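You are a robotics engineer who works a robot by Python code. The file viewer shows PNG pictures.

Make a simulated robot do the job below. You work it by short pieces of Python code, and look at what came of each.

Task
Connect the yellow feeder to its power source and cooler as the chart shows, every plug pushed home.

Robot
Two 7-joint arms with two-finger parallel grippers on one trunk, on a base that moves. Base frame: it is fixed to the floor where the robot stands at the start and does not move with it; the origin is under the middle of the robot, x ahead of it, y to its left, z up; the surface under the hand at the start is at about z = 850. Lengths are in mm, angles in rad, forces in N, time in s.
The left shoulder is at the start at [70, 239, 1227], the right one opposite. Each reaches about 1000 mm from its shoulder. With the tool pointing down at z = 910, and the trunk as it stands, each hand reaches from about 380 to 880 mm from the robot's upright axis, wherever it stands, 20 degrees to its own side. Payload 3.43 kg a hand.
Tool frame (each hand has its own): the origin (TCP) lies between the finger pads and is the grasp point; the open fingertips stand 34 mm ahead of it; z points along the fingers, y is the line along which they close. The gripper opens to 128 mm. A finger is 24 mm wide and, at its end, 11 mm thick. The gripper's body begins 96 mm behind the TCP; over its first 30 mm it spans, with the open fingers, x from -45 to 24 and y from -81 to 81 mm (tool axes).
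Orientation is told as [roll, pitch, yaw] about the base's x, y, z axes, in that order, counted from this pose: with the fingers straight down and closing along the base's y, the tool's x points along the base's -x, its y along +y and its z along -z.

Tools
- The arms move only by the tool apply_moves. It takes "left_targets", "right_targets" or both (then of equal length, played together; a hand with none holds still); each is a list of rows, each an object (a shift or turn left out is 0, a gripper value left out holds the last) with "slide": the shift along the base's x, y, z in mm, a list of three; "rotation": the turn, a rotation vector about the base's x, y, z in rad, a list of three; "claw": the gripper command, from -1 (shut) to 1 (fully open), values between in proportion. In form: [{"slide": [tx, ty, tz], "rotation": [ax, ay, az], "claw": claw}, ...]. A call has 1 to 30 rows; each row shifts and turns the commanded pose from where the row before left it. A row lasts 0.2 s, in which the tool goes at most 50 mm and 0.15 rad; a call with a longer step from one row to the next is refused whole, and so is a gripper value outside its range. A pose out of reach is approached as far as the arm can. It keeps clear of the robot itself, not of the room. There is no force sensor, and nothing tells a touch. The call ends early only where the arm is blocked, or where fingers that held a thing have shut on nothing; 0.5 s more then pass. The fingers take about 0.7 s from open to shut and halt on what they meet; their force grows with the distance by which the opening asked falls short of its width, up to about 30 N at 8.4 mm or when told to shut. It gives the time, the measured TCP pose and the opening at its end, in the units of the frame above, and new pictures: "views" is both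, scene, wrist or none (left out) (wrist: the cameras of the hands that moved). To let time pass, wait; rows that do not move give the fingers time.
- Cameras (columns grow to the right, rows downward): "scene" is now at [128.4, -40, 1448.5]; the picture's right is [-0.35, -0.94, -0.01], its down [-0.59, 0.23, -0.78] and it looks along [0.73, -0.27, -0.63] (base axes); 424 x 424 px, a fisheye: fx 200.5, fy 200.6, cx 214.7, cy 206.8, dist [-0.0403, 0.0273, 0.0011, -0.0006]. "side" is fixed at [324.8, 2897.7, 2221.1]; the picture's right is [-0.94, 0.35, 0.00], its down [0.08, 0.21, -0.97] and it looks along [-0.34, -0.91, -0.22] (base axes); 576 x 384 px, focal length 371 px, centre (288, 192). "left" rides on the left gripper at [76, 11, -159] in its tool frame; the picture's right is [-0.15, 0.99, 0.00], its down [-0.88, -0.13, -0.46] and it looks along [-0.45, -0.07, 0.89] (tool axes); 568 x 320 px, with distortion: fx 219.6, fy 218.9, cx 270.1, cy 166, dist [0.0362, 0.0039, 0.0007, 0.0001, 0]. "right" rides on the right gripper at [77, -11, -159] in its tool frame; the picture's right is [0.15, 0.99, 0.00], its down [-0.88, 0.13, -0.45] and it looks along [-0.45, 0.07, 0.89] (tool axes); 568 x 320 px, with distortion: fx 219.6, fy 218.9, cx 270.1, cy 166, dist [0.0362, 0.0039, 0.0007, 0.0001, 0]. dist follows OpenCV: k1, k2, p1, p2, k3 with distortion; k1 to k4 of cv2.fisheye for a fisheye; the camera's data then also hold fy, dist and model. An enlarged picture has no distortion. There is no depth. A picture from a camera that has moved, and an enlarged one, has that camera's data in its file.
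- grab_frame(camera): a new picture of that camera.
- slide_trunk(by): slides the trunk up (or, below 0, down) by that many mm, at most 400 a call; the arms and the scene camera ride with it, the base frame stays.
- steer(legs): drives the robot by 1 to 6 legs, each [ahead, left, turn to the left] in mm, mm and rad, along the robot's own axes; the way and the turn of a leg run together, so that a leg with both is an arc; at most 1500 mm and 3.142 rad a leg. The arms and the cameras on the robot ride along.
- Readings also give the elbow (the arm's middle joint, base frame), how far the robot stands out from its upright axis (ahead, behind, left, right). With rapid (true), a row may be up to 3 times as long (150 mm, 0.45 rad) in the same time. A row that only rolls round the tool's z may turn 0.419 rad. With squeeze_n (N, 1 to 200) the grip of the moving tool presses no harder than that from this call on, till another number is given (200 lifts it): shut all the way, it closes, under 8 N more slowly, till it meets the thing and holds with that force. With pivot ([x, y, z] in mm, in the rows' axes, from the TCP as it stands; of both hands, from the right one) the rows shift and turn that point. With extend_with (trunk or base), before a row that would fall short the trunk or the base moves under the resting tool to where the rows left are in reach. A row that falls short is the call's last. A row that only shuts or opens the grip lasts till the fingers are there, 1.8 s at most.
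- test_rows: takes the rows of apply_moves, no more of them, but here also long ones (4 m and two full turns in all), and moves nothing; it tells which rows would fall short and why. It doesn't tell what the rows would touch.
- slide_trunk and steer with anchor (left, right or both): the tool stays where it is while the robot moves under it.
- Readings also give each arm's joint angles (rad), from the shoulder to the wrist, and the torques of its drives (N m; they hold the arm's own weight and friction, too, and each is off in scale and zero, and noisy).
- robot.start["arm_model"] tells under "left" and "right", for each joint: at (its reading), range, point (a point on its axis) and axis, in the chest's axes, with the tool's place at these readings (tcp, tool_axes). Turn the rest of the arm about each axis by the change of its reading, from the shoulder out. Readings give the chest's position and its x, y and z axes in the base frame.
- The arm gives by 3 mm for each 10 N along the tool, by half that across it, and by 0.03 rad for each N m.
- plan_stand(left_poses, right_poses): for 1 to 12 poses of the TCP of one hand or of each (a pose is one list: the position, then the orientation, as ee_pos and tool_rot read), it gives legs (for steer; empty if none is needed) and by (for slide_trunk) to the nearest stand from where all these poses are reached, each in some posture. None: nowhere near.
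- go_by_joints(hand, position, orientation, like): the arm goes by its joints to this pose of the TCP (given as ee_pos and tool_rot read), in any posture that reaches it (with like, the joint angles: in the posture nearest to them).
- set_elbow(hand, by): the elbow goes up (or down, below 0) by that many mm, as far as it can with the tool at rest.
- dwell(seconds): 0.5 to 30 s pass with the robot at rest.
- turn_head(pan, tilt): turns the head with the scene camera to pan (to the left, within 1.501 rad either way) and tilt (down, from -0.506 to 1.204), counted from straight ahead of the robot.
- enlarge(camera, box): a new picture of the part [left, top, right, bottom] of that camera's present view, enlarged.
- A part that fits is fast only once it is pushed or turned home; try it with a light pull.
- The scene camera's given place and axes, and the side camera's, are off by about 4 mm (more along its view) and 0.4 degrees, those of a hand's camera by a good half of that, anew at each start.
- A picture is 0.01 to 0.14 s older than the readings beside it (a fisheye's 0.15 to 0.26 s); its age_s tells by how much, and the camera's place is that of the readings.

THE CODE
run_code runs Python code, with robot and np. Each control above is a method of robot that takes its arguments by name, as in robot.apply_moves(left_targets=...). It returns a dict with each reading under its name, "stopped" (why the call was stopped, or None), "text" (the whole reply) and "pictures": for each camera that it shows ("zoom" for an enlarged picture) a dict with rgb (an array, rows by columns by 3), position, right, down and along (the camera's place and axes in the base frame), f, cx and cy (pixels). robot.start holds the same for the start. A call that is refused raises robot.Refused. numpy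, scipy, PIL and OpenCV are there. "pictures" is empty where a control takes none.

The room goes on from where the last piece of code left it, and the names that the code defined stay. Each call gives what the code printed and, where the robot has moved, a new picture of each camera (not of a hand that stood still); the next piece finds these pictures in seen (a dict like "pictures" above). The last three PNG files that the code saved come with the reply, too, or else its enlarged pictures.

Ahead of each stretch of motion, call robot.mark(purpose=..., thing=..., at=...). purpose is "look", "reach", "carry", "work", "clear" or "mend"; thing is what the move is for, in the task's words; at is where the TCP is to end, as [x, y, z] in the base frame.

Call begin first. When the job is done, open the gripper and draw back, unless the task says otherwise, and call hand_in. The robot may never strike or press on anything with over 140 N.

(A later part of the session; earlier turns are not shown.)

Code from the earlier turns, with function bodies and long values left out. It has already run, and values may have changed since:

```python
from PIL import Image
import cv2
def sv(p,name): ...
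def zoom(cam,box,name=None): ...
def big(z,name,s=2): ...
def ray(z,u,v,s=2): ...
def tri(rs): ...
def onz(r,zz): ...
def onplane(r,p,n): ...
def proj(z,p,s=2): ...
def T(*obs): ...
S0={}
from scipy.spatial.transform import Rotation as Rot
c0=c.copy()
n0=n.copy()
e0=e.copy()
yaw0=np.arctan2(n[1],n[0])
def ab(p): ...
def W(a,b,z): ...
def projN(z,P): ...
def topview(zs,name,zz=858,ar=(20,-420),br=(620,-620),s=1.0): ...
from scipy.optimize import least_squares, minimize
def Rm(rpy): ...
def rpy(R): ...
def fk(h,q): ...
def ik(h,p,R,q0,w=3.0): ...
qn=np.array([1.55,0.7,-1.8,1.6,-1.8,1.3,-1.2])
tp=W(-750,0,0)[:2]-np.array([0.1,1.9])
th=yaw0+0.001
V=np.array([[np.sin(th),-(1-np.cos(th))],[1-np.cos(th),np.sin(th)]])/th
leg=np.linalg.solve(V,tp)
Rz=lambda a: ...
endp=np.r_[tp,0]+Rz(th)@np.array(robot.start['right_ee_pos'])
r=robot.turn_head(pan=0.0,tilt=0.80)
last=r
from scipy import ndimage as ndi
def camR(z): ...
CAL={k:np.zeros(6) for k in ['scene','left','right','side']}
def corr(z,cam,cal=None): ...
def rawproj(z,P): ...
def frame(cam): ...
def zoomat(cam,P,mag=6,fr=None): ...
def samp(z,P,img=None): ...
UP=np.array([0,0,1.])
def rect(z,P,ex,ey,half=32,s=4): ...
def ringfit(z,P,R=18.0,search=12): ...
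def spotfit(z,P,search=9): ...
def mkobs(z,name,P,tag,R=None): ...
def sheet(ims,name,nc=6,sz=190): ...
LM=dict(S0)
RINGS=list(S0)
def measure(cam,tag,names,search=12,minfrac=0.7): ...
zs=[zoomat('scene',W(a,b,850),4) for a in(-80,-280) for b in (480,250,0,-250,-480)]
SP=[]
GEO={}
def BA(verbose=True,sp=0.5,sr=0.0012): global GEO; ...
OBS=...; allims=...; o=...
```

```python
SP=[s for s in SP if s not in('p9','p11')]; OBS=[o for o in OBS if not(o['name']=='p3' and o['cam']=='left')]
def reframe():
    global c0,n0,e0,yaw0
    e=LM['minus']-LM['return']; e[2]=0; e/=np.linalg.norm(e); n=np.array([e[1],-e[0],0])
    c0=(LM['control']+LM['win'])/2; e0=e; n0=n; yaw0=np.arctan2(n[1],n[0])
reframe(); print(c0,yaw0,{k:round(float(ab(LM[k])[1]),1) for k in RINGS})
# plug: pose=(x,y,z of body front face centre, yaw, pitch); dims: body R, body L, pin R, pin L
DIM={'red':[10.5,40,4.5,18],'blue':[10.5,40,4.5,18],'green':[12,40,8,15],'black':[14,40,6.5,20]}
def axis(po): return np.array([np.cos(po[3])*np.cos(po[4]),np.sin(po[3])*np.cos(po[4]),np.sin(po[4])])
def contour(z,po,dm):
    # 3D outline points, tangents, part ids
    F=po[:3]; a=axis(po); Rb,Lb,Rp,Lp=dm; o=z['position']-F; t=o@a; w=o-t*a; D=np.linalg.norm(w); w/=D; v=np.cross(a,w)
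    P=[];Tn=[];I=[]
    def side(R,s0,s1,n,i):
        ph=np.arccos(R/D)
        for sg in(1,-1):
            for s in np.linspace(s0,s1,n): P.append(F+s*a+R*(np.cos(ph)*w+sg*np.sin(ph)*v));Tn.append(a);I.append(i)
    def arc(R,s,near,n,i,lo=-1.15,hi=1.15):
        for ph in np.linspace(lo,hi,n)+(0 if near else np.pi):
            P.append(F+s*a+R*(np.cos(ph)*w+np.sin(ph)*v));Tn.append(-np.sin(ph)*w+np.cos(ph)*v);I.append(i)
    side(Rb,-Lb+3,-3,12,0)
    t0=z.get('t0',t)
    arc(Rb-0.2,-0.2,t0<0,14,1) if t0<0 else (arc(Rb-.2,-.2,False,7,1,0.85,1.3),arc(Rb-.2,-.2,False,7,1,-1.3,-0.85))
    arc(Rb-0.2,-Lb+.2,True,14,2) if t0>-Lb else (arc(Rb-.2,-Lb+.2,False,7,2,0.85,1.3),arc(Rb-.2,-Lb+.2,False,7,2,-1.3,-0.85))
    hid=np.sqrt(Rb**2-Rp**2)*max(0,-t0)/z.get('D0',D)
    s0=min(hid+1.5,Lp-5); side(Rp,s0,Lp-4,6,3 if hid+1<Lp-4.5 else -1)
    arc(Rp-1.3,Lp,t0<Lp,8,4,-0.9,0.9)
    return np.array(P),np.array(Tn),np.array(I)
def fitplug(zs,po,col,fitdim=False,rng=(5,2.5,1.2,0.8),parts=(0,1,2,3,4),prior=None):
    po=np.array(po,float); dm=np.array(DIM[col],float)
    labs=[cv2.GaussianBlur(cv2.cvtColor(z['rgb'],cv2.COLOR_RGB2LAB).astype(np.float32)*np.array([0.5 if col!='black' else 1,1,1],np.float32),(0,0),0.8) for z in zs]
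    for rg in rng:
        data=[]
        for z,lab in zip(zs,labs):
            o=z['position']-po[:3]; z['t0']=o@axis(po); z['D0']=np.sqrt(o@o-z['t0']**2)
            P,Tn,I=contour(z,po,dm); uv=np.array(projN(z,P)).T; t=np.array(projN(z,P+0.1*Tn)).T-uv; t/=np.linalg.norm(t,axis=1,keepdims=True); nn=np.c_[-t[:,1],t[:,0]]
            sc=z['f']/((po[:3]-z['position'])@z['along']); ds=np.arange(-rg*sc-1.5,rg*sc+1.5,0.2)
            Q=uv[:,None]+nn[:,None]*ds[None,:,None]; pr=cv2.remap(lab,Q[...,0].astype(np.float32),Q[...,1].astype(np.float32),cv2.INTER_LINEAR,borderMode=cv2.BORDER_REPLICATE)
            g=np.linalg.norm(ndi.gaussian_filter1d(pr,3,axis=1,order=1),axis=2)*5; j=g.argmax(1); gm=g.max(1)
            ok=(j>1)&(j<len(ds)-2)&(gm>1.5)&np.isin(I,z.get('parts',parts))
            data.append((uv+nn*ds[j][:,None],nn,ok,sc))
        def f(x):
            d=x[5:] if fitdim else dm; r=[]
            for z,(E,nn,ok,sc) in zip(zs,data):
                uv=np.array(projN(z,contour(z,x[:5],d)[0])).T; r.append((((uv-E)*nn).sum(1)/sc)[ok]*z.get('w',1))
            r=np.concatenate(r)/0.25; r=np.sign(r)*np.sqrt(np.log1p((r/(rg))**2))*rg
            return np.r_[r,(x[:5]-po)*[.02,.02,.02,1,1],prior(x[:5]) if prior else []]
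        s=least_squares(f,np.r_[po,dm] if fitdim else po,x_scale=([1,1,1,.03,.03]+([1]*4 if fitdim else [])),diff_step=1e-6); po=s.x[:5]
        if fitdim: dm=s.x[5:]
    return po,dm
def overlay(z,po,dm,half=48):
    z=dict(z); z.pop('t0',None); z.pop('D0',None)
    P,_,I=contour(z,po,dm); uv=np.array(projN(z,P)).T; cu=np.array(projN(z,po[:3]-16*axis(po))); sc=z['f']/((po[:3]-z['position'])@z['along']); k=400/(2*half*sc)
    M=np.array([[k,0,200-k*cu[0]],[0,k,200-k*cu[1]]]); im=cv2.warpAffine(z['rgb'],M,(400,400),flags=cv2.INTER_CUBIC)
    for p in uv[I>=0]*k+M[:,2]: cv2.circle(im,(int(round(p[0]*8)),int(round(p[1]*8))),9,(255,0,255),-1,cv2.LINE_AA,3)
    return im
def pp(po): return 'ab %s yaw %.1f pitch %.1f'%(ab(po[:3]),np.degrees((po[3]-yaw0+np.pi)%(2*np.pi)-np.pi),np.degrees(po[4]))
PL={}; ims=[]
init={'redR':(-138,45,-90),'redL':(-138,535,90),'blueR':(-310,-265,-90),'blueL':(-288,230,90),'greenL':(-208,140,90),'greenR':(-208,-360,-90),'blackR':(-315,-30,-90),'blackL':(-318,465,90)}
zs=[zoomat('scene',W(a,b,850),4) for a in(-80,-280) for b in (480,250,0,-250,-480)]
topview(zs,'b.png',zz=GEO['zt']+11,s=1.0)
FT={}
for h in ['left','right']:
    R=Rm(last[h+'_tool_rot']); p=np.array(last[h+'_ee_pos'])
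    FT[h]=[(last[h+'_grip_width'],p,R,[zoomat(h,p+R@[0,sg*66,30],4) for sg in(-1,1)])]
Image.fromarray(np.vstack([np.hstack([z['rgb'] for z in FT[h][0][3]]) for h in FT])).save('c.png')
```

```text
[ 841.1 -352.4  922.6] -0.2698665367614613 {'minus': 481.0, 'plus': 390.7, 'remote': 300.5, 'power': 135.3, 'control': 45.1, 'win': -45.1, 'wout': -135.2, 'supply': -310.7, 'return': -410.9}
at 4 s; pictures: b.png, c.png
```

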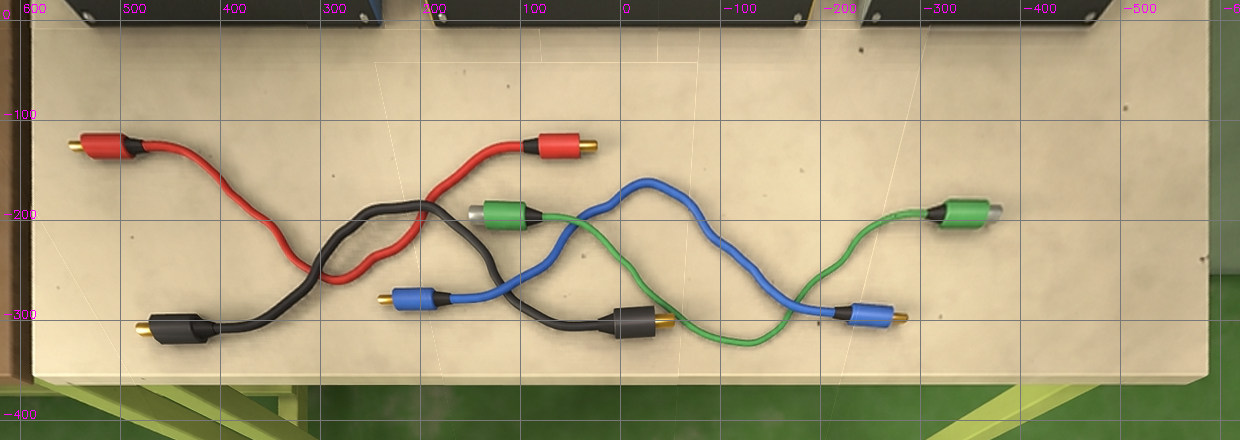

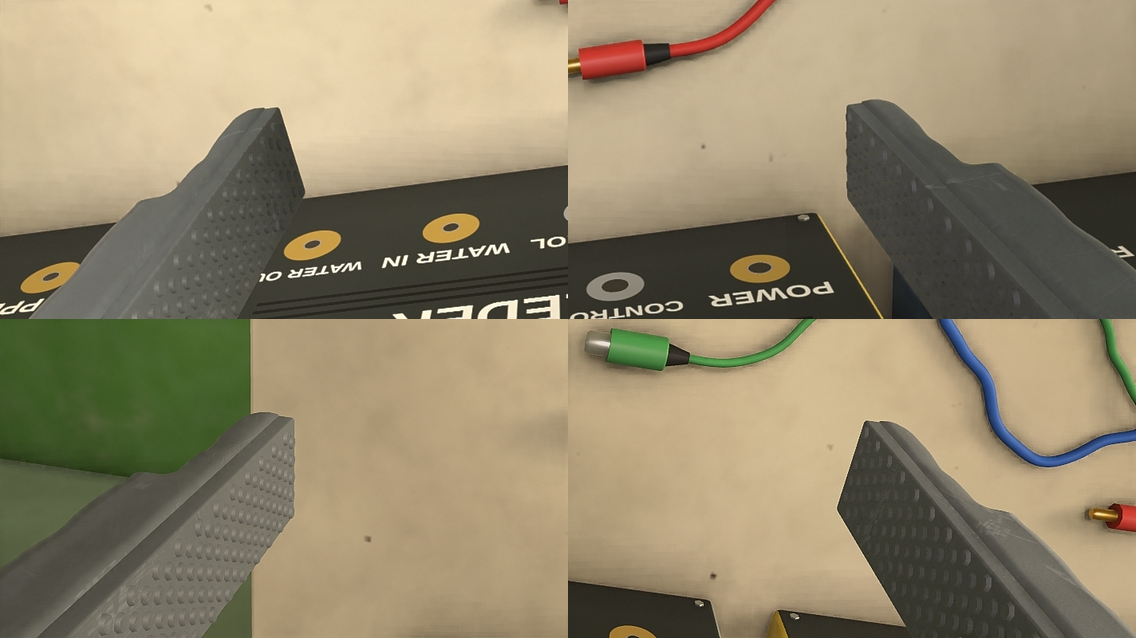

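```python
init={'redR':(-126,42,-90),'redL':(-126,535,90),'blueR':(-296,-270,-92),'blueL':(-279,226,90),'greenL':(-196,137,88),'greenR':(-194,-366,-90),'blackR':(-303,-34,-88),'blackL':(-310,465,90)}
ims=[]
for k,(a,b,y) in init.items():
    col=k[:-1]; po=np.r_[W(a,b,GEO['zt']+DIM[col][0]),yaw0+np.radians(y),0]
    zs=[zoomat(cam,po[:3]-15*axis(po),5) for cam in(['scene','left','right'] if k not in('blackL','redL') else ['scene','left'] if k=='redL' else ['scene'])]; zs=[z for z in zs if z]
    if len(zs)==1: po,dm=fitplug(zs,po,col,prior=lambda x:[(x[2]-GEO['zt']-DIM[col][0])/.2,x[4]/.01])
    else: po,dm=fitplug(zs,po,col,True,rng=(3,2,1.2,0.8))
    PL[k]=po; print(k,pp(po),np.array2string(dm,precision=2),len(zs))
    if k in('redR','greenL','blackR'): ims+=[(k,overlay(z,po,dm)) for z in zs]
sheet(ims,'a.png',3,380)
for h,uv in [('left',[[(279,108),(305,193)],[(847-568,106),(847-568,196)]]),('right',[[(294,418-319),(293,515-319)],[(865-568,421-319),(837-568,509-319)]])]:
    w,p,R,zz=FT[h][0]
    for sg,z,l in zip((-1,1),zz,uv):
        for u,v in l:
            q=onplane(ray(z,u,v,1),p+R@[0,sg*w/2,0],R[:,1]); q2=onplane(ray(z,u,v,1),p+R@[0,0,34],R[:,2]); print(h,(q-p)@R,(q2-p)@R)
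```

```text
redR ab [-125.6   40.9  859.1] yaw -90.9 pitch 4.2 [ 9.64 39.82  1.15 18.09] 3
redL ab [-125.9  532.   858. ] yaw 91.2 pitch 0.9 [ 9.66 39.2   1.61 19.06] 2
blueR ab [-296.5 -269.7  857. ] yaw -94.1 pitch -1.8 [ 9.83 39.68  4.29 17.76] 3
blueL ab [-278.6  224.6  857. ] yaw 88.7 pitch -4.8 [ 9.76 39.57  1.37 18.97] 3
greenL ab [-195.4  133.8  859.2] yaw 87.2 pitch -2.1 [11.8  39.54  8.14 15.87] 3
greenR ab [-195.  -361.3  859.4] yaw -89.7 pitch -1.6 [11.84 39.47  7.66 16.54] 3
blackR ab [-302.3  -33.8  861. ] yaw -86.2 pitch -0.4 [13.66 39.83  6.37 19.77] 3
blackL ab [-310.   458.6  861.2] yaw 91.2 pitch -0.8 [14.  40.   6.5 20. ] 1
left [ 12.  -63.9  33.2] [ 11.7 -64.2  34. ]
left [-10.9 -63.9  32.8] [-11.5 -64.4  34. ]
left [12.9 63.9 30.3] [11.6 64.9 34. ]
left [-9.4 63.9 30.8] [-10.9  64.8  34. ]
right [ 13.7 -64.   33.9] [ 13.6 -64.   34. ]
right [ -9.5 -64.   33.4] [ -9.8 -64.1  34. ]
right [14.1 63.9 30.2] [12.9 65.5 34. ]
right [-8.7 64.  30.3] [-10.4  65.4  34. ]
at 4 s; pictures: a.png
```

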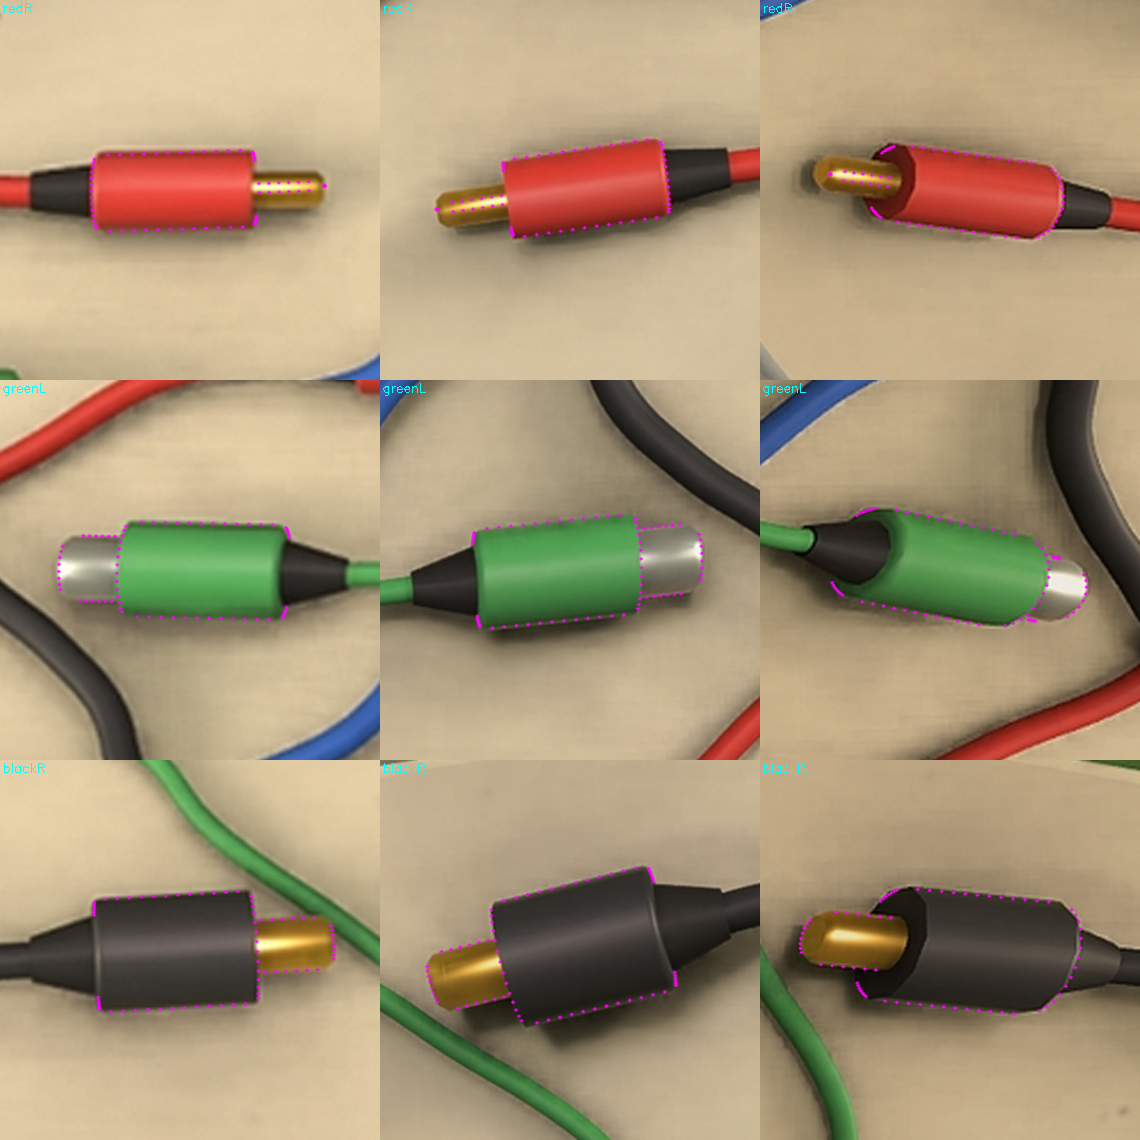

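```python
from scipy.interpolate import PchipInterpolator
DIM={'red':[9.75,39.7,4.4,18],'blue':[9.75,39.7,4.4,18],'green':[11.8,39.6,7.9,16],'black':[13.7,39.8,6.4,20]}
def Rt(yaw_deg,tilt_deg=22,roll=0): return Rm([np.radians(roll),-np.radians(tilt_deg),yaw0+np.radians(yaw_deg)])
def cur(h): return np.array(last[h+'_ee_pos'],float),Rm(last[h+'_tool_rot'])
def path(h,wps,n=None,vmax=44,wmax=0.135):
    p,R=cur(h); X=np.array([np.r_[p,rpy(R)]]+[np.r_[q,rpy(Q)] for q,Q in wps]); X[:,3:]=np.unwrap(X[:,3:],axis=0)
    seg=np.maximum(np.linalg.norm(np.diff(X[:,:3],axis=0),axis=1)/vmax,np.linalg.norm(np.diff(X[:,3:],axis=0),axis=1)/wmax)+1e-6
    t=np.r_[0,np.cumsum(seg)]; sp=PchipInterpolator(t,X); tt=np.linspace(0,t[-1],600); Y=sp(tt); RR=Rot.from_euler('xyz',Y[:,3:])
    cost=np.r_[0,np.cumsum(np.maximum(np.linalg.norm(np.diff(Y[:,:3],axis=0),axis=1)/vmax,(RR[1:]*RR[:-1].inv()).magnitude()/wmax)+1e-12)]
    def prof(n): i=np.arange(n); return np.minimum(1,np.minimum((i+1)/2.2,(n-i)/3.))
    if n is None:
        n=1
        while prof(n).sum()<cost[-1]: n+=1
    s=np.r_[0,np.cumsum(prof(n))]; Y=sp(np.interp(s/s[-1]*cost[-1],cost,tt)); RR=Rot.from_euler('xyz',Y[:,3:])
    return [dict(slide=[float(x) for x in Y[i+1,:3]-Y[i,:3]],rotation=[float(x) for x in (RR[i+1]*RR[i].inv()).as_rotvec()]) for i in range(n)]
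def state(hs=('left','right')):
    for h in hs:
        p,R=cur(h); e=np.degrees(rpy(Rz(-yaw0)@R))
        print(h,'ab',ab(p),'rpy',np.array2string(e,precision=2),'w',last[h+'_grip_width'],'q',np.array2string(np.array(last[h+'_joint angles']),precision=2),'elbow',ab(np.array(last[h+'_elbow'])))
    print('t',last['t'],'stopped',last['stopped'],'chest',last['chest position'])
def mkrows(left=None,right=None,lw=None,rw=None,**kw):
    w={h:x for h,x in(('left',left),('right',right)) if x}; n=max(len(path(h,x,**kw)) for h,x in w.items()); a={}
    for h,x in w.items():
        rows=path(h,x,n,**kw); g={'left':lw,'right':rw}[h]
        if g is not None:
            g,fr=g if isinstance(g,tuple) else (g,0.0); rows[int(fr*n)]['claw']=float(g/64-1)
        a[h+'_targets']=rows
    return a
def go(test=False,**kw):
    global last
    a=mkrows(**kw); n=len(list(a.values())[0])
    if test: print(n,robot.test_rows(**a)['text']); return
    for i in range(0,n,30):
        last=robot.apply_moves(**{k:v[i:i+30] for k,v in a.items()})
        if last['stopped']: print(last['text']); break
    state([k[:-8] for k in a])
def L3(p): return [float(x) for x in p]
pt=W(-255,-190,1090); R=Rt(-60)
ch=np.array(last['chest position']); CA=np.array(last['chest axes'])
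q1,err,mg=ik('right',CA@(pt-ch),CA@R,qn); print(np.array2string(q1,precision=2),err,mg)
q0=np.array(last['right_joint angles'])
for s in np.linspace(0,1,7):
    p_,RR,pts=fk('right',q0+(q1-q0)*s); print(ab(ch+CA.T@p_),ab(ch+CA.T@pts[5]),ab(ch+CA.T@pts[3]))
robot.mark(purpose='reach',thing='plug of the red lead',at=L3(W(-126,70,885)))
try:
    last=robot.go_by_joints(hand='right',position=L3(pt),orientation=L3(rpy(R)),like=L3(q1)); state()
except robot.Refused as ex: print('refused',ex)
```

```text
[ 2.14  0.55 -1.98  2.27 -1.44  1.54 -0.49] 0.019939302480553246 0.24305617196503837
[-280.8 -389.1 1292.6] [-279.9 -388.2 1528.6] [-577.4 -548.  1511.2]
[-328.7 -485.8 1230.6] [-342.6 -525.9 1462.8] [-661.8 -625.  1411.1]
[-330.6 -474.6 1135.7] [-342.7 -559.9 1355.4] [-657.4 -662.4 1286.1]
[-297.1 -381.1 1073.9] [-289.7 -488.  1284.2] [-571.  -656.1 1200.5]
[-272.9 -265.4 1058.9] [-247.1 -349.6 1277.9] [-448.8 -609.3 1198.5]
[-268.  -190.3 1064.9] [-257.  -206.6 1300.1] [-352.6 -530.6 1283.4]
[-255. -190. 1090.] [-299.1 -113.4 1308.9] [-330.2 -431.3 1420.1]
refused it found no way there; nothing moved
at 4 s; pictures: scene, side
```

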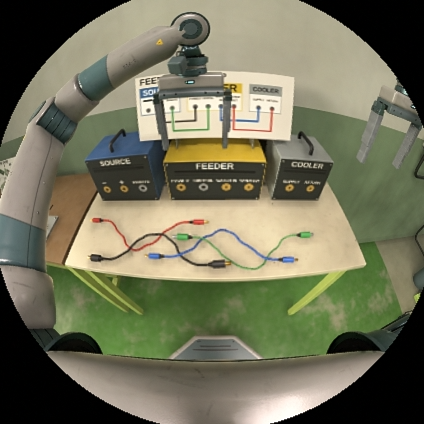

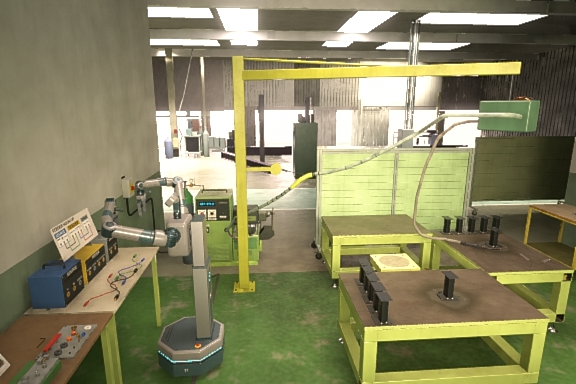

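```python
go(test=True,left=[(W(-250,400,1090),Rt(50))],right=[(W(-255,-190,1090),Rt(-60)),(W(-126,100,980),Rt(-90))])
print()
go(test=True,right=[(W(-296,-230,980),Rt(-90))])
print()
go(test=True,left=[(W(-250,400,1090),Rt(50))])
print()
go(test=True,right=[(W(-255,-190,1090),Rt(-60))])
def jdev(h,pt,R,qs):
    q1,err,mg=ik(h,CA@(pt-ch),CA@R,qs); q0=np.array(last[h+'_joint angles']); P=np.array([fk(h,q0+(q1-q0)*s)[0] for s in np.linspace(0,1,21)])
    d=P[-1]-P[0]; t=np.clip((P-P[0])@d/(d@d),0,1); return q1,np.linalg.norm(P-P[0]-t[:,None]*d,axis=1).max(),min(P[0,2],P[-1,2])-P[:,2].min(),mg
for a,b,z,y in [(-255,-190,1090,-60),(-250,-300,1090,-50),(-200,-350,1060,-45),(-200,-300,1030,-60),(-200,-400,1080,-45),(-250,-400,1050,-45)]:
    q1,dv,sk,mg=jdev('right',W(a,b,z),Rt(y),qn); print(a,b,z,y,np.array2string(q1,precision=2),round(dv),round(sk),round(mg,2))
```

```text
18 right hand would fall short: row 10, 11, 12, 13, 14, 15, 16, 17, 18 (row 10: joint 1, 2 at its end (1 is at the shoulder); short by 35.0 mm and 0.087 rad; the last pose is in reach with the trunk moved by 50.0 mm; with extend_with the robot looks for a place from which the rows are in reach)

14 right hand would fall short: row 14 (row 14: joint 1, 2 at its end (1 is at the shoulder); short by 10.0 mm and 0.052 rad; another posture of the arm reaches the last pose; with extend_with the robot looks for a place from which the rows are in reach)

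11 every row is in reach

10 every row is in reach
-255 -190 1090 -60 [ 2.14  0.55 -1.98  2.27 -1.44  1.54 -0.49] 180 31 0.24
-250 -300 1090 -50 [ 2.14  0.9  -1.99  2.35 -1.6   1.6  -0.87] 185 39 0.16
-200 -350 1060 -45 [ 1.99  1.02 -1.93  2.23 -1.76  1.58 -1.17] 200 34 0.29
-200 -300 1030 -60 [ 1.95  0.83 -1.99  2.19 -1.71  1.59 -0.76] 203 34 0.33
-200 -400 1080 -45 [ 2.03  1.13 -1.92  2.19 -1.75  1.61 -1.33] 194 36 0.33
-250 -400 1050 -45 [ 1.97  1.22 -1.9   2.35 -1.81  1.63 -1.24] 182 21 0.16
at 4 s; pictures: scene, side
```

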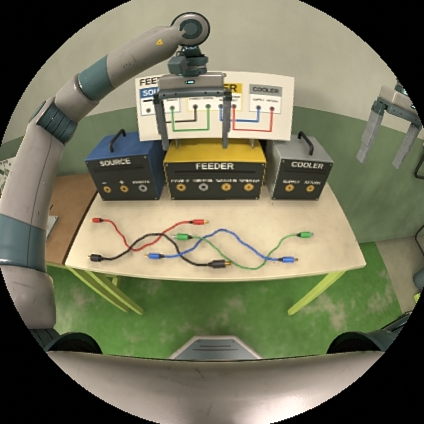

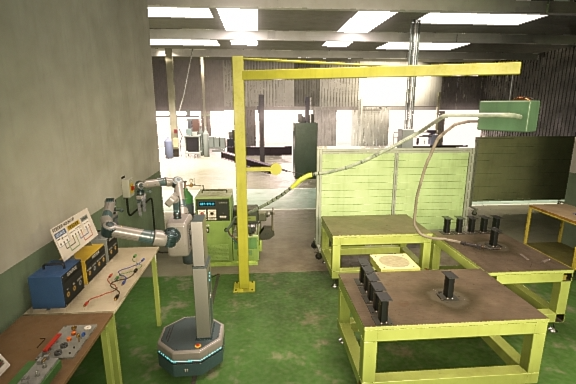

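```python
robot.mark(purpose='reach',thing='left plug of the red lead',at=L3(W(-250,400,1090)))
go(left=[(W(-250,400,1090),Rt(55))],lw=48)
ch=np.array(last['chest position']); CA=np.array(last['chest axes'])
robot.mark(purpose='reach',thing='right plug of the red lead',at=L3(W(-126,70,885)))
for a,b,z,y in [(-250,-120,1080,-70),(-255,-190,1090,-60),(-290,-200,1080,-60),(-300,-250,1070,-60),(-290,-300,1050,-55),(-280,-200,1130,-50),(-280,-400,1040,-45)]:
    q1,dv,sk,mg=jdev('right',W(a,b,z),Rt(y),qn); print(a,b,z,y,np.array2string(q1,precision=2),round(dv),round(sk),round(mg,2))
    try:
        last=robot.go_by_joints(hand='right',position=L3(W(a,b,z)),orientation=L3(rpy(Rt(y))),like=L3(q1)); state(); break
    except robot.Refused as ex: print('refused',ex)
```

```text
left ab [-248.9  399.7 1090.3] rpy [ -0.23 -22.35  55.  ] w 48.4 q [ 1.92  1.15 -1.73  2.28 -1.71  1.78 -1.11] elbow [-480.3  617.2 1292.5]
t 6.9 stopped None chest [130.1, -159.9, 1225.5]
-250 -120 1080 -70 [ 2.11  0.35 -1.98  2.13 -1.34  1.52 -0.28] 181 21 0.39
refused it found no way there; nothing moved
-255 -190 1090 -60 [ 2.14  0.56 -1.98  2.27 -1.44  1.54 -0.49] 180 32 0.24
refused it found no way there; nothing moved
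-290 -200 1080 -60 [ 2.14  0.58 -1.98  2.39 -1.45  1.54 -0.4 ] 173 24 0.13
refused it found no way there; nothing moved
-300 -250 1070 -60 [ 2.13  0.73 -2.    2.46 -1.52  1.58 -0.45] 172 27 0.06
left ab [-250.5  401.5 1090.5] rpy [ -0.29 -22.35  55.  ] w 48.4 q [ 1.93  1.15 -1.73  2.29 -1.7   1.78 -1.11] elbow [-481.3  616.6 1289.9]
right ab [-299.3 -250.7 1070.4] rpy [  0.06 -21.72 -59.88] w 127.9 q [ 2.07  0.73 -1.94  2.45 -1.51  1.62 -0.44] elbow [-357.8 -498.7 1378.9]
t 16.8 stopped None chest [132.1, -160.0, 1226.3]
at 17 s; pictures: scene, right, left, side
```

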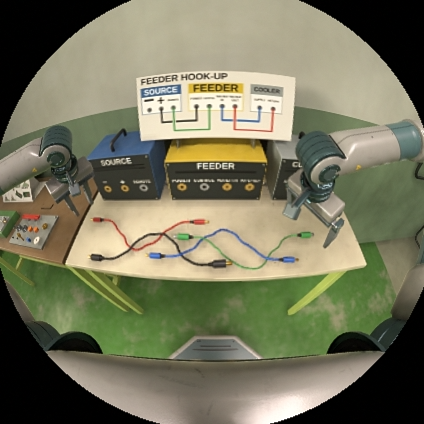

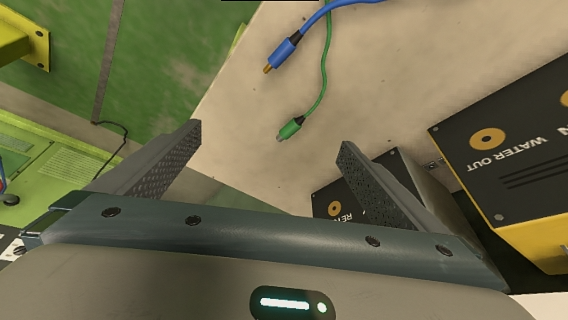

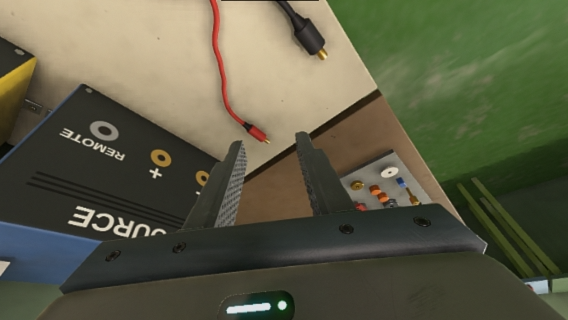

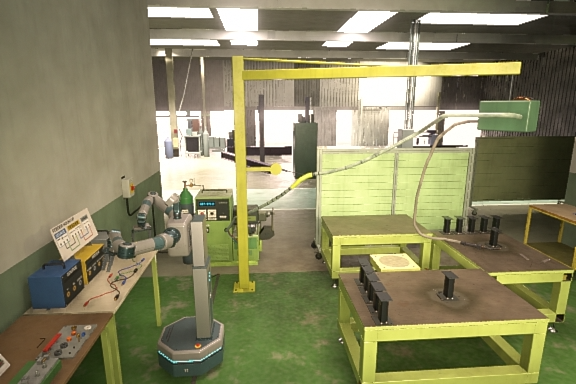

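```python
import io,contextlib
def survey(tag,cams,names=None,show=True,verbose=True,search=7):
    global OBS
    ims=[]
    for cam in cams:
        buf=io.StringIO()
        with contextlib.redirect_stdout(buf): o,i=measure(cam,tag,names or RINGS+SP,search=search,minfrac=0.7)
        ls=[l for l in buf.getvalue().splitlines() if l.endswith('True')]
        for ob,im,l in zip(o,i,ls):
            z=corr(dict(position=ob['o'],right=ob['R'][:,0],down=ob['R'][:,1],along=ob['R'][:,2]),cam); q=(LM[ob['name']]-z['position'])@camR(z); e=np.linalg.norm(np.cross(q,ob['d']))
            if e<GATE: OBS.append(ob); ims.append(im)
            if verbose and cam!='scene': print(l,round(e,1))
    BA(verbose)
    if show: sheet(ims,'a.png',nc=9,sz=130)
GATE=7
survey('s2',['scene','left','right'])
def grasp_pose(po,tilt=22,back=21.0,clear=2.0):
    y=np.degrees(po[3]-yaw0); R=Rt(y,tilt); t=np.radians(tilt); a=axis(po); G=po[:3]-back*a
    tz=GEO['zt']+clear+34*np.cos(t)+12*np.sin(t); d=(tz-G[2])/np.cos(t)
    return G-d*R[:,2],R
p,R=grasp_pose(PL['redR']); print(ab(p))
pre=p-R[:,2]*55
go(test=True,right=[(pre,R)],rw=48)
```

```text
left plus [-0.  -0.2  0.9] R 18.16 frac 1.00 rms 0.03 True 0.7
left remote [-0.  -0.2  1. ] R 18.15 frac 1.00 rms 0.03 True 0.8
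left p1 [ 0.5 -0.5  0. ] con 0.19 area 7.3 True 0.6
left p7 [0.1 0.2 0. ] con 0.17 area 7.9 True 0.2
left p10 [ 0.8 -0.9  0. ] con 0.10 area 11.3 True 0.9
right wout [ 0.   0.9 -0.2] R 18.09 frac 1.00 rms 0.03 True 0.9
right return [-0.   2.   0.2] R 18.04 frac 1.00 rms 0.04 True 1.6
right p2 [0.3 1.1 0. ] con 0.40 area 17.0 True 1.1
right p3 [0.7 0.2 0. ] con 0.33 area 11.4 True 0.7
right p4 [1.  1.6 0. ] con 0.28 area 14.9 True 1.8
right p6 [0.9 0.5 0. ] con 0.16 area 12.1 True 1.1
right p8 [0.5 0.5 0. ] con 0.11 area 14.6 True 0.7
a0 0.24±0.81 slope -0.0005 zs 922.94±1.81 zt 847.61±1.90 R 18.12  rms 0.12 max 0.32 n 77
scene [ 1.8 -2.2 -2.2] [-4.9 -1.6  6.9] ± [1.1 1.6 1.1] [1.8 1.6 1.5]
left [-0.2 -1.5 -2.2] [ 1.5 -1.9  2.3] ± [0.9 1.1 1.2] [1.7 1.5 1.7]
right [-1.3  1.3  2.7] [-1.9  0.4 -0.6] ± [0.9 1.3 1.1] [1.4 1.4 1.7]
('left', 's1') [ 0.   0.2 -0.3] [-0.1 -0.4 -0.2]
('left', 's2') [-0.  -0.3  0.2] [0.3 0.2 0.4]
('right', 's1') [ 0.1 -0.   0.2] [ 0.1  0.8 -1.1]
('right', 's2') [-0.1  0.1 -0.1] [-0.2 -0.7  1. ]
('scene', 's1') [ 0.  -0.1 -0. ] [0.3 0.9 0.9]
('scene', 's2') [0. 0. 0.] [-0.4 -1.  -0.7]
{'minus': np.float64(480.6), 'plus': np.float64(390.3), 'remote': np.float64(300.1), 'power': np.float64(134.9), 'control': np.float64(44.7), 'win': np.float64(-45.4), 'wout': np.float64(-135.7), 'supply': np.float64(-311.1), 'return': np.float64(-411.2)}
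[-125.1   73.2  885.6]
11 every row is in reach
at 17 s; pictures: scene, side, a.png
```

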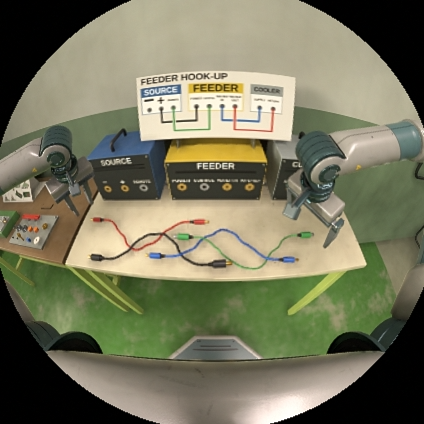

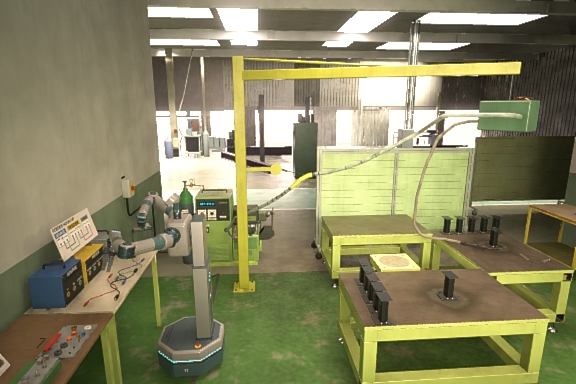

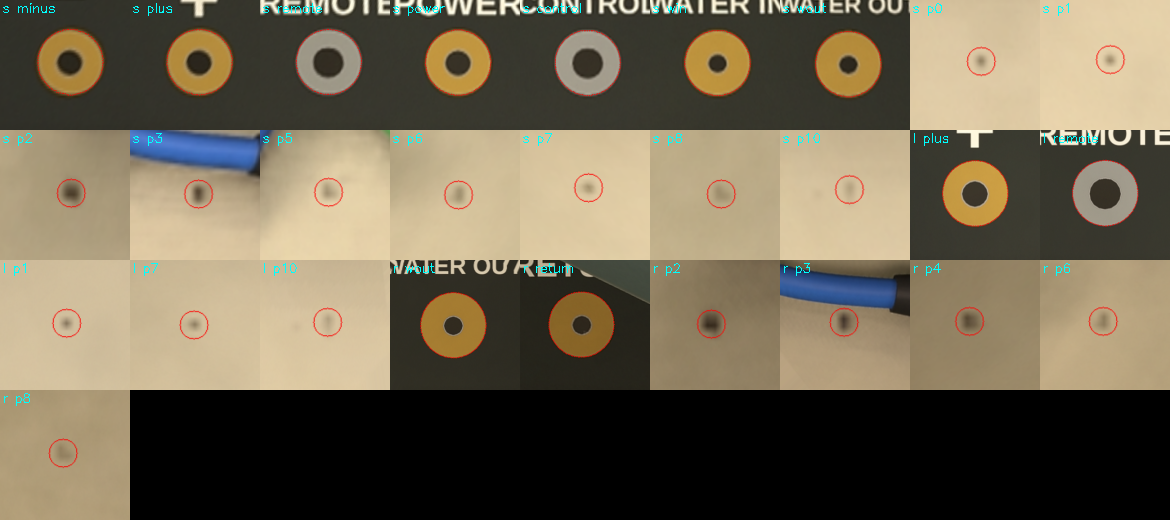

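```python
robot.mark(purpose='reach',thing='right plug of the red lead',at=L3(p))
go(right=[(pre,R)],rw=48)
survey('s3',['scene','right'],show=False)
def look_plug(k,cams,prior=None,rng=(3,2,1.2,0.8),name='a.png',po=None):
    col=k[:-1]; po=PL[k] if po is None else po; zs=[]
    for cam in cams:
        fr=frame(cam); d=np.linalg.norm(po[:3]-fr['position']); z=zoomat(cam,po[:3]-12*axis(po),6 if cam in('scene','side') else float(np.clip(d/65,2.5,6)),fr)
        if z: z['w']=1 if cam in('left','right') else 0.4; zs.append(z)
    po,dm=fitplug(zs,po,col,rng=rng,prior=prior); print(k,pp(po)); PL[k]=po
    sheet([(k,overlay(z,po,dm)) for z in zs],name,len(zs),400); return zs
zs=look_plug('redR',['right','scene'])
def fingers(h,name='b.png'):
    p,R=cur(h); w=last[h+'_grip_width']; z=zoomat(h,p+R@[0,0,30],3); im=cv2.resize(z['rgb'],None,fx=2,fy=2,interpolation=cv2.INTER_CUBIC)
    for sy in(-1,1):
        for sx in(-1,1): cv2.circle(im,tuple(int(round(x)) for x in proj(z,p+R@[sx*11.6,sy*w/2,34])),3,(255,0,255),1)
    Image.fromarray(im).save(name); return z
zf=fingers('right'); zf2=fingers('left','c.png')
```

```text
right ab [-124.8   95.1  935.9] rpy [ -0.34 -22.23 -90.82] w 48.3 q [ 1.65 -0.22 -1.94  1.09 -1.42  1.64 -0.28] elbow [-255.  -115.5 1248.9]
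t 19.6 stopped None chest [132.8, -157.5, 1226.9]
right power [-0.  -1.3 -1.8] R 18.27 frac 1.00 rms 0.04 True 1.4
right control [ 0.  -2.  -1.7] R 18.26 frac 1.00 rms 0.04 True 1.4
right p0 [-1.4 -0.3  0. ] con 0.23 area 7.8 True 1.4
right p2 [-3.  -1.3  0. ] con 0.06 area 15.6 True 3.2
right p5 [-0.8 -0.4  0. ] con 0.18 area 13.4 True 0.8
right p10 [-1.4 -0.6  0. ] con 0.10 area 10.0 True 1.5
a0 -0.28±0.55 slope -0.0001 zs 922.80±1.51 zt 847.75±1.57 R 18.12  rms 0.16 max 0.96 n 95
scene [ 1.5 -2.8 -2.4] [-6.4 -1.6  6.9] ± [1.  1.5 1. ] [1.5 1.3 1.2]
left [-0.1 -1.4 -2.3] [ 2.5 -2.1  2.8] ± [0.7 1.1 1.1] [1.6 1.3 1.4]
right [-1.3  1.7  2.4] [-0.5  0.9 -0.7] ± [0.7 1.2 1. ] [1.  1.2 1.3]
('left', 's1') [-0.1  0.1 -0.3] [ 0.  -0.5 -0.4]
('left', 's2') [ 0.  -0.2  0.2] [0.2 0.3 0.6]
('right', 's1') [ 0.1 -0.   0.4] [ 0.2  0.5 -0.5]
('right', 's2') [-0.4 -0.  -0. ] [-0.5 -1.8  0.6]
('right', 's3') [ 0.2  0.2 -0.3] [ 0.2  1.4 -0.1]
('scene', 's1') [ 0.1 -0.1 -0.1] [0.4 1.3 1.3]
('scene', 's2') [ 0.1  0.  -0. ] [-0.3 -0.6 -0.3]
('scene', 's3') [-0.2  0.   0.1] [-0.3 -0.7 -0.7]
{'minus': np.float64(480.4), 'plus': np.float64(390.1), 'remote': np.float64(300.0), 'power': np.float64(134.7), 'control': np.float64(44.7), 'win': np.float64(-45.6), 'wout': np.float64(-135.8), 'supply': np.float64(-311.2), 'return': np.float64(-411.2)}
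redR ab [-125.6   39.8  857.6] yaw -89.2 pitch -1.7
at 20 s; pictures: scene, right, side, a.png, b.png, c.png
```

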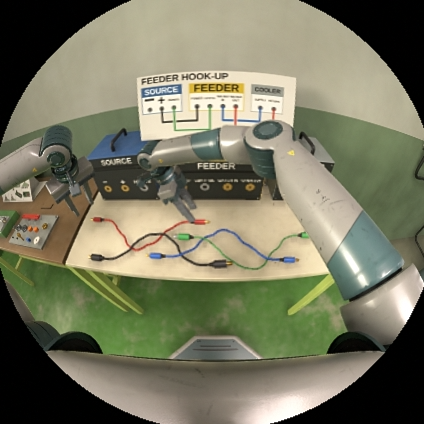

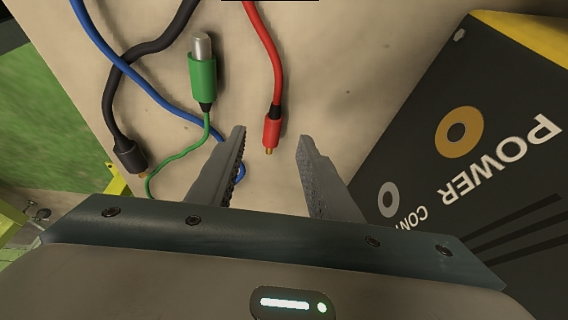

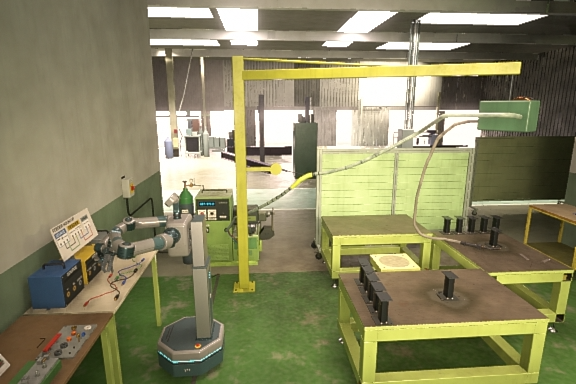

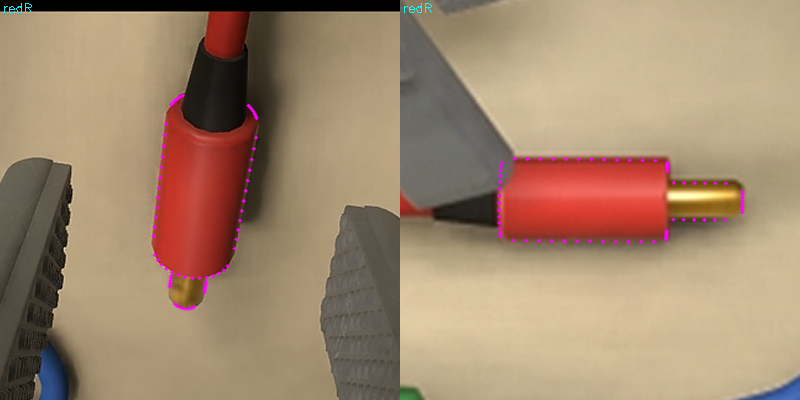

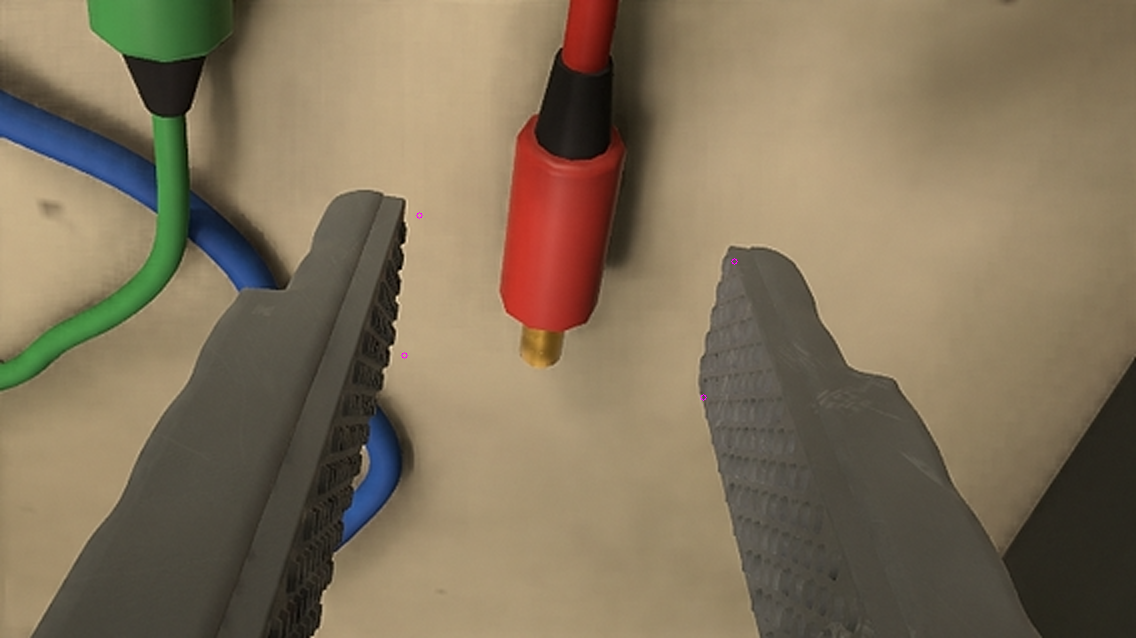

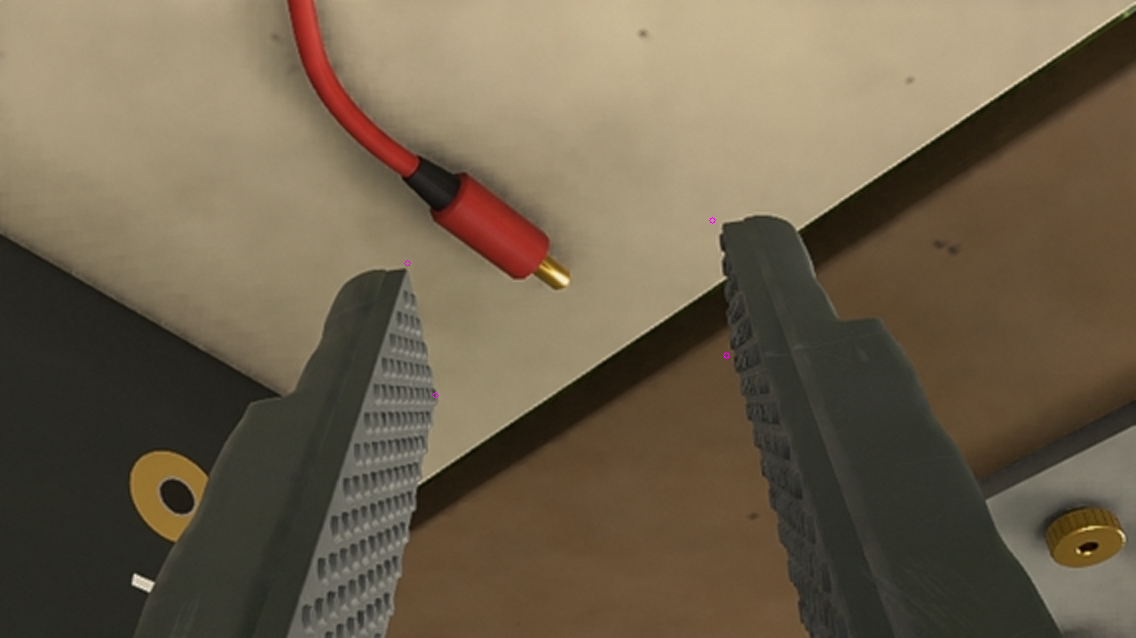

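```python
g=robot.grab_frame(camera='right'); print(g.keys(), g['text'])
MOUNT={}
for h in ['left','right']:
    z=robot.start['pictures'][h]; p_=np.array(robot.start[h+'_ee_pos']); R_=Rm(robot.start[h+'_tool_rot'])
    MOUNT[h]=((z['position']-p_)@R_, R_.T@camR(z)); print(h,np.array2string(MOUNT[h][0],precision=2),np.array2string(MOUNT[h][1],precision=4))
    w,p_,R_,zz=FT[h][0]; z=zz[0]['raw']; print(h,np.array2string((z['position']-p_)@R_,precision=2),np.array2string(R_.T@camR(z),precision=4))
    z=frame(h)['raw']; p_,R_=cur(h); print(h,np.array2string((z['position']-p_)@R_,precision=2),np.array2string(R_.T@camR(z),precision=4))
```

```text
dict_keys(['stopped', 'text', 'taken', 'pictures']) taken
left [  77.83   12.   -159.55] [[-0.148  -0.8798 -0.4517]
 [ 0.989  -0.1314 -0.068 ]
 [ 0.0005 -0.4568  0.8896]]
left [  77.74   11.28 -159.32] [[-0.1454 -0.8791 -0.4539]
 [ 0.9894 -0.1294 -0.0662]
 [-0.0005 -0.4587  0.8886]]
left [  75.45   12.19 -160.39] [[-0.1444 -0.8819 -0.4488]
 [ 0.9895 -0.1281 -0.0666]
 [ 0.0012 -0.4537  0.8912]]
right [  77.28  -12.14 -160.37] [[ 0.1469 -0.8813 -0.4491]
 [ 0.9891  0.1311  0.0664]
 [ 0.0004 -0.454   0.891 ]]
right [  77.09  -11.41 -160.61] [[ 0.1443 -0.8802 -0.4521]
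 [ 0.9895  0.1279  0.0668]
 [-0.001  -0.4571  0.8894]]
right [  77.22  -13.2  -157.56] [[ 0.1485 -0.8796 -0.452 ]
 [ 0.9889  0.132   0.068 ]
 [-0.0002 -0.457   0.8894]]
at 20 s; pictures: none, as the robot has not moved
```

```python
DV={k:np.zeros(6) for k in CAL}
_corr=corr
def corr(z,cam,cal=None): return _corr(z,cam,(CAL[cam]+DV[cam]) if cal is None else cal)
def cdir(z,u,v,s): return ray(z,u,v,s)[1]@camR(z)
FO={'left':[],'right':[]}
for h,uv in [('left',[[(279,108),(305,193)],[(847-568,106),(847-568,196)]]),('right',[[(294,418-319),(293,515-319)],[(865-568,421-319),(837-568,509-319)]])]:
    w,p_,R_,zz=FT[h][0]
    for sg,z,l in zip((-1,1),zz,uv):
        for sx,(u,v) in zip((1,-1),l): FO[h].append((sx,sg,w,cdir(z,u,v,1)))
FO['right']+=[(1,-1,48.3,cdir(zf,405,199,2)),(1,1,48.3,cdir(zf,729,246,2))]
FO['left']+=[(1,-1,48.4,cdir(zf2,407,268,2)),(1,1,48.4,cdir(zf2,722,224,2))]
RAWM={'left':np.array([[-0.146,-0.8803,-0.4515],[0.9893,-0.1296,-0.067],[0,-0.4564,0.8898]]),'right':np.array([[0.1466,-0.8804,-0.451],[0.9892,0.1303,0.067],[0,-0.456,0.89]])}
MT={}
def mounts(pr=True):
    for h in FO:
        u,s,vt=np.linalg.svd(RAWM[h]); Rc=u@vt@cv2.Rodrigues(CAL[h][3:])[0]
        def f(x): return np.concatenate([np.cross(np.array([sx*x[3],sy*(w/2+x[4]),34])-x[:3],Rc@d) for sx,sy,w,d in FO[h]]+[[(x[4]-0.5)*3]])
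        s=least_squares(f,[77,0,-159,11.5,0.5]); MT[h]=(s.x[:3],Rc)
        if pr: print(h,np.array2string(s.x,precision=2),np.abs(s.fun).max().round(2),'BA says',np.array([76.5,11 if h=='left' else -11,-159])+Rc@CAL[h][:3])
mounts()
def cur(h):
    z=frame(h); t,Rc=MT[h]; R=camR(z)@Rc.T; return z['position']-R@t,R
for h in MT: print(h,ab(cur(h)[0]),ab(np.array(last[h+'_ee_pos'])))
def usedv(tag):
    for cam in DV: DV[cam]=GEO['dv'].get((cam,tag),np.zeros(6)).copy()
    mounts(False)
for sp,sr in [(0.1,0.002),(0.5,0.0012),(1.0,0.002),(1.0,0.0003)]: BA(False,sp,sr); print({k:np.r_[v[:3],v[3:]*1000] for k,v in GEO['dv'].items() if k[0]!='left'})
```

```text
left [  78.74   11.69 -160.54   11.45    0.52] 0.22 BA says [  78.8   11.2 -160.4]
right [  72.55  -12.27 -157.61   11.62    0.53] 0.25 BA says [  73.8  -11.9 -157.6]
left [-251.1  402.1 1091.7] [-250.6  401.6 1090.5]
right [-126.4   96.3  934. ] [-124.8   95.1  935.9]
a0 -0.48±0.40 slope -0.0007 zs 922.39±1.42 zt 847.27±1.50 R 18.14  rms 0.15 max 0.66 n 95
{('right', 's1'): array([-0. , -0. ,  0. ,  0.5,  0.2, -0.6]), ('right', 's2'): array([-0. , -0. , -0. , -0.7, -2.7,  0.3]), ('right', 's3'): array([ 0. ,  0. , -0. ,  0.1,  2.8,  0. ]), ('scene', 's1'): array([ 0. , -0. , -0. ,  0.4,  1.4,  1.4]), ('scene', 's2'): array([ 0. , -0. , -0. , -0.5, -0.6, -0.2]), ('scene', 's3'): array([-0. , -0. ,  0. , -0.4, -0.9, -0.6])}
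a0 -0.28±0.55 slope -0.0001 zs 922.80±1.51 zt 847.75±1.57 R 18.12  rms 0.16 max 0.96 n 95
{('right', 's1'): array([ 0.1, -0. ,  0.4,  0.2,  0.5, -0.5]), ('right', 's2'): array([-0.4, -0. , -0. , -0.5, -1.8,  0.6]), ('right', 's3'): array([ 0.2,  0.2, -0.3,  0.2,  1.4, -0.1]), ('scene', 's1'): array([ 0.1, -0.1, -0.1,  0.4,  1.3,  1.3]), ('scene', 's2'): array([ 0.1,  0. , -0. , -0.3, -0.6, -0.3]), ('scene', 's3'): array([-0.2,  0. ,  0.1, -0.3, -0.7, -0.7])}
a0 -0.04±0.91 slope 0.0005 zs 922.18±1.74 zt 847.02±1.83 R 18.14  rms 0.14 max 0.68 n 95
{('right', 's1'): array([-0. ,  0.1,  0.7, -0. ,  0.3, -0.5]), ('right', 's2'): array([-0.4, -0.1, -0. , -0.8, -2.3,  0.7]), ('right', 's3'): array([ 0.1,  0.2, -0.3,  0.7,  2.2, -0.2]), ('scene', 's1'): array([ 0.1, -0.1, -0.1,  0.3,  1.4,  1.4]), ('scene', 's2'): array([ 0.3, -0. , -0. , -0.4, -0.9, -0.2]), ('scene', 's3'): array([-0.3,  0. ,  0.1, -0.3, -0.6, -0.6])}
a0 -0.07±0.81 slope 0.0007 zs 922.51±1.65 zt 847.52±1.73 R 18.12  rms 0.21 max 1.06 n 95
bad right s3 p2 1.1
{('right', 's1'): array([ 0.4,  0.1,  0.8, -0. ,  0.1, -0.2]), ('right', 's2'): array([-1.1,  0.1,  0.1, -0. , -0.2,  0.2]), ('right', 's3'): array([ 0.5,  0.1, -0.5,  0. ,  0.1, -0. ]), ('scene', 's1'): array([ 1. , -0.5,  0.1,  0.1,  0.3,  0.8]), ('scene', 's2'): array([-0.3,  0.1, -0.2, -0. , -0.2, -0.3]), ('scene', 's3'): array([-0.7,  0.1,  0. , -0. , -0.1, -0.5])}
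at 20 s; pictures: none, as the robot has not moved
```

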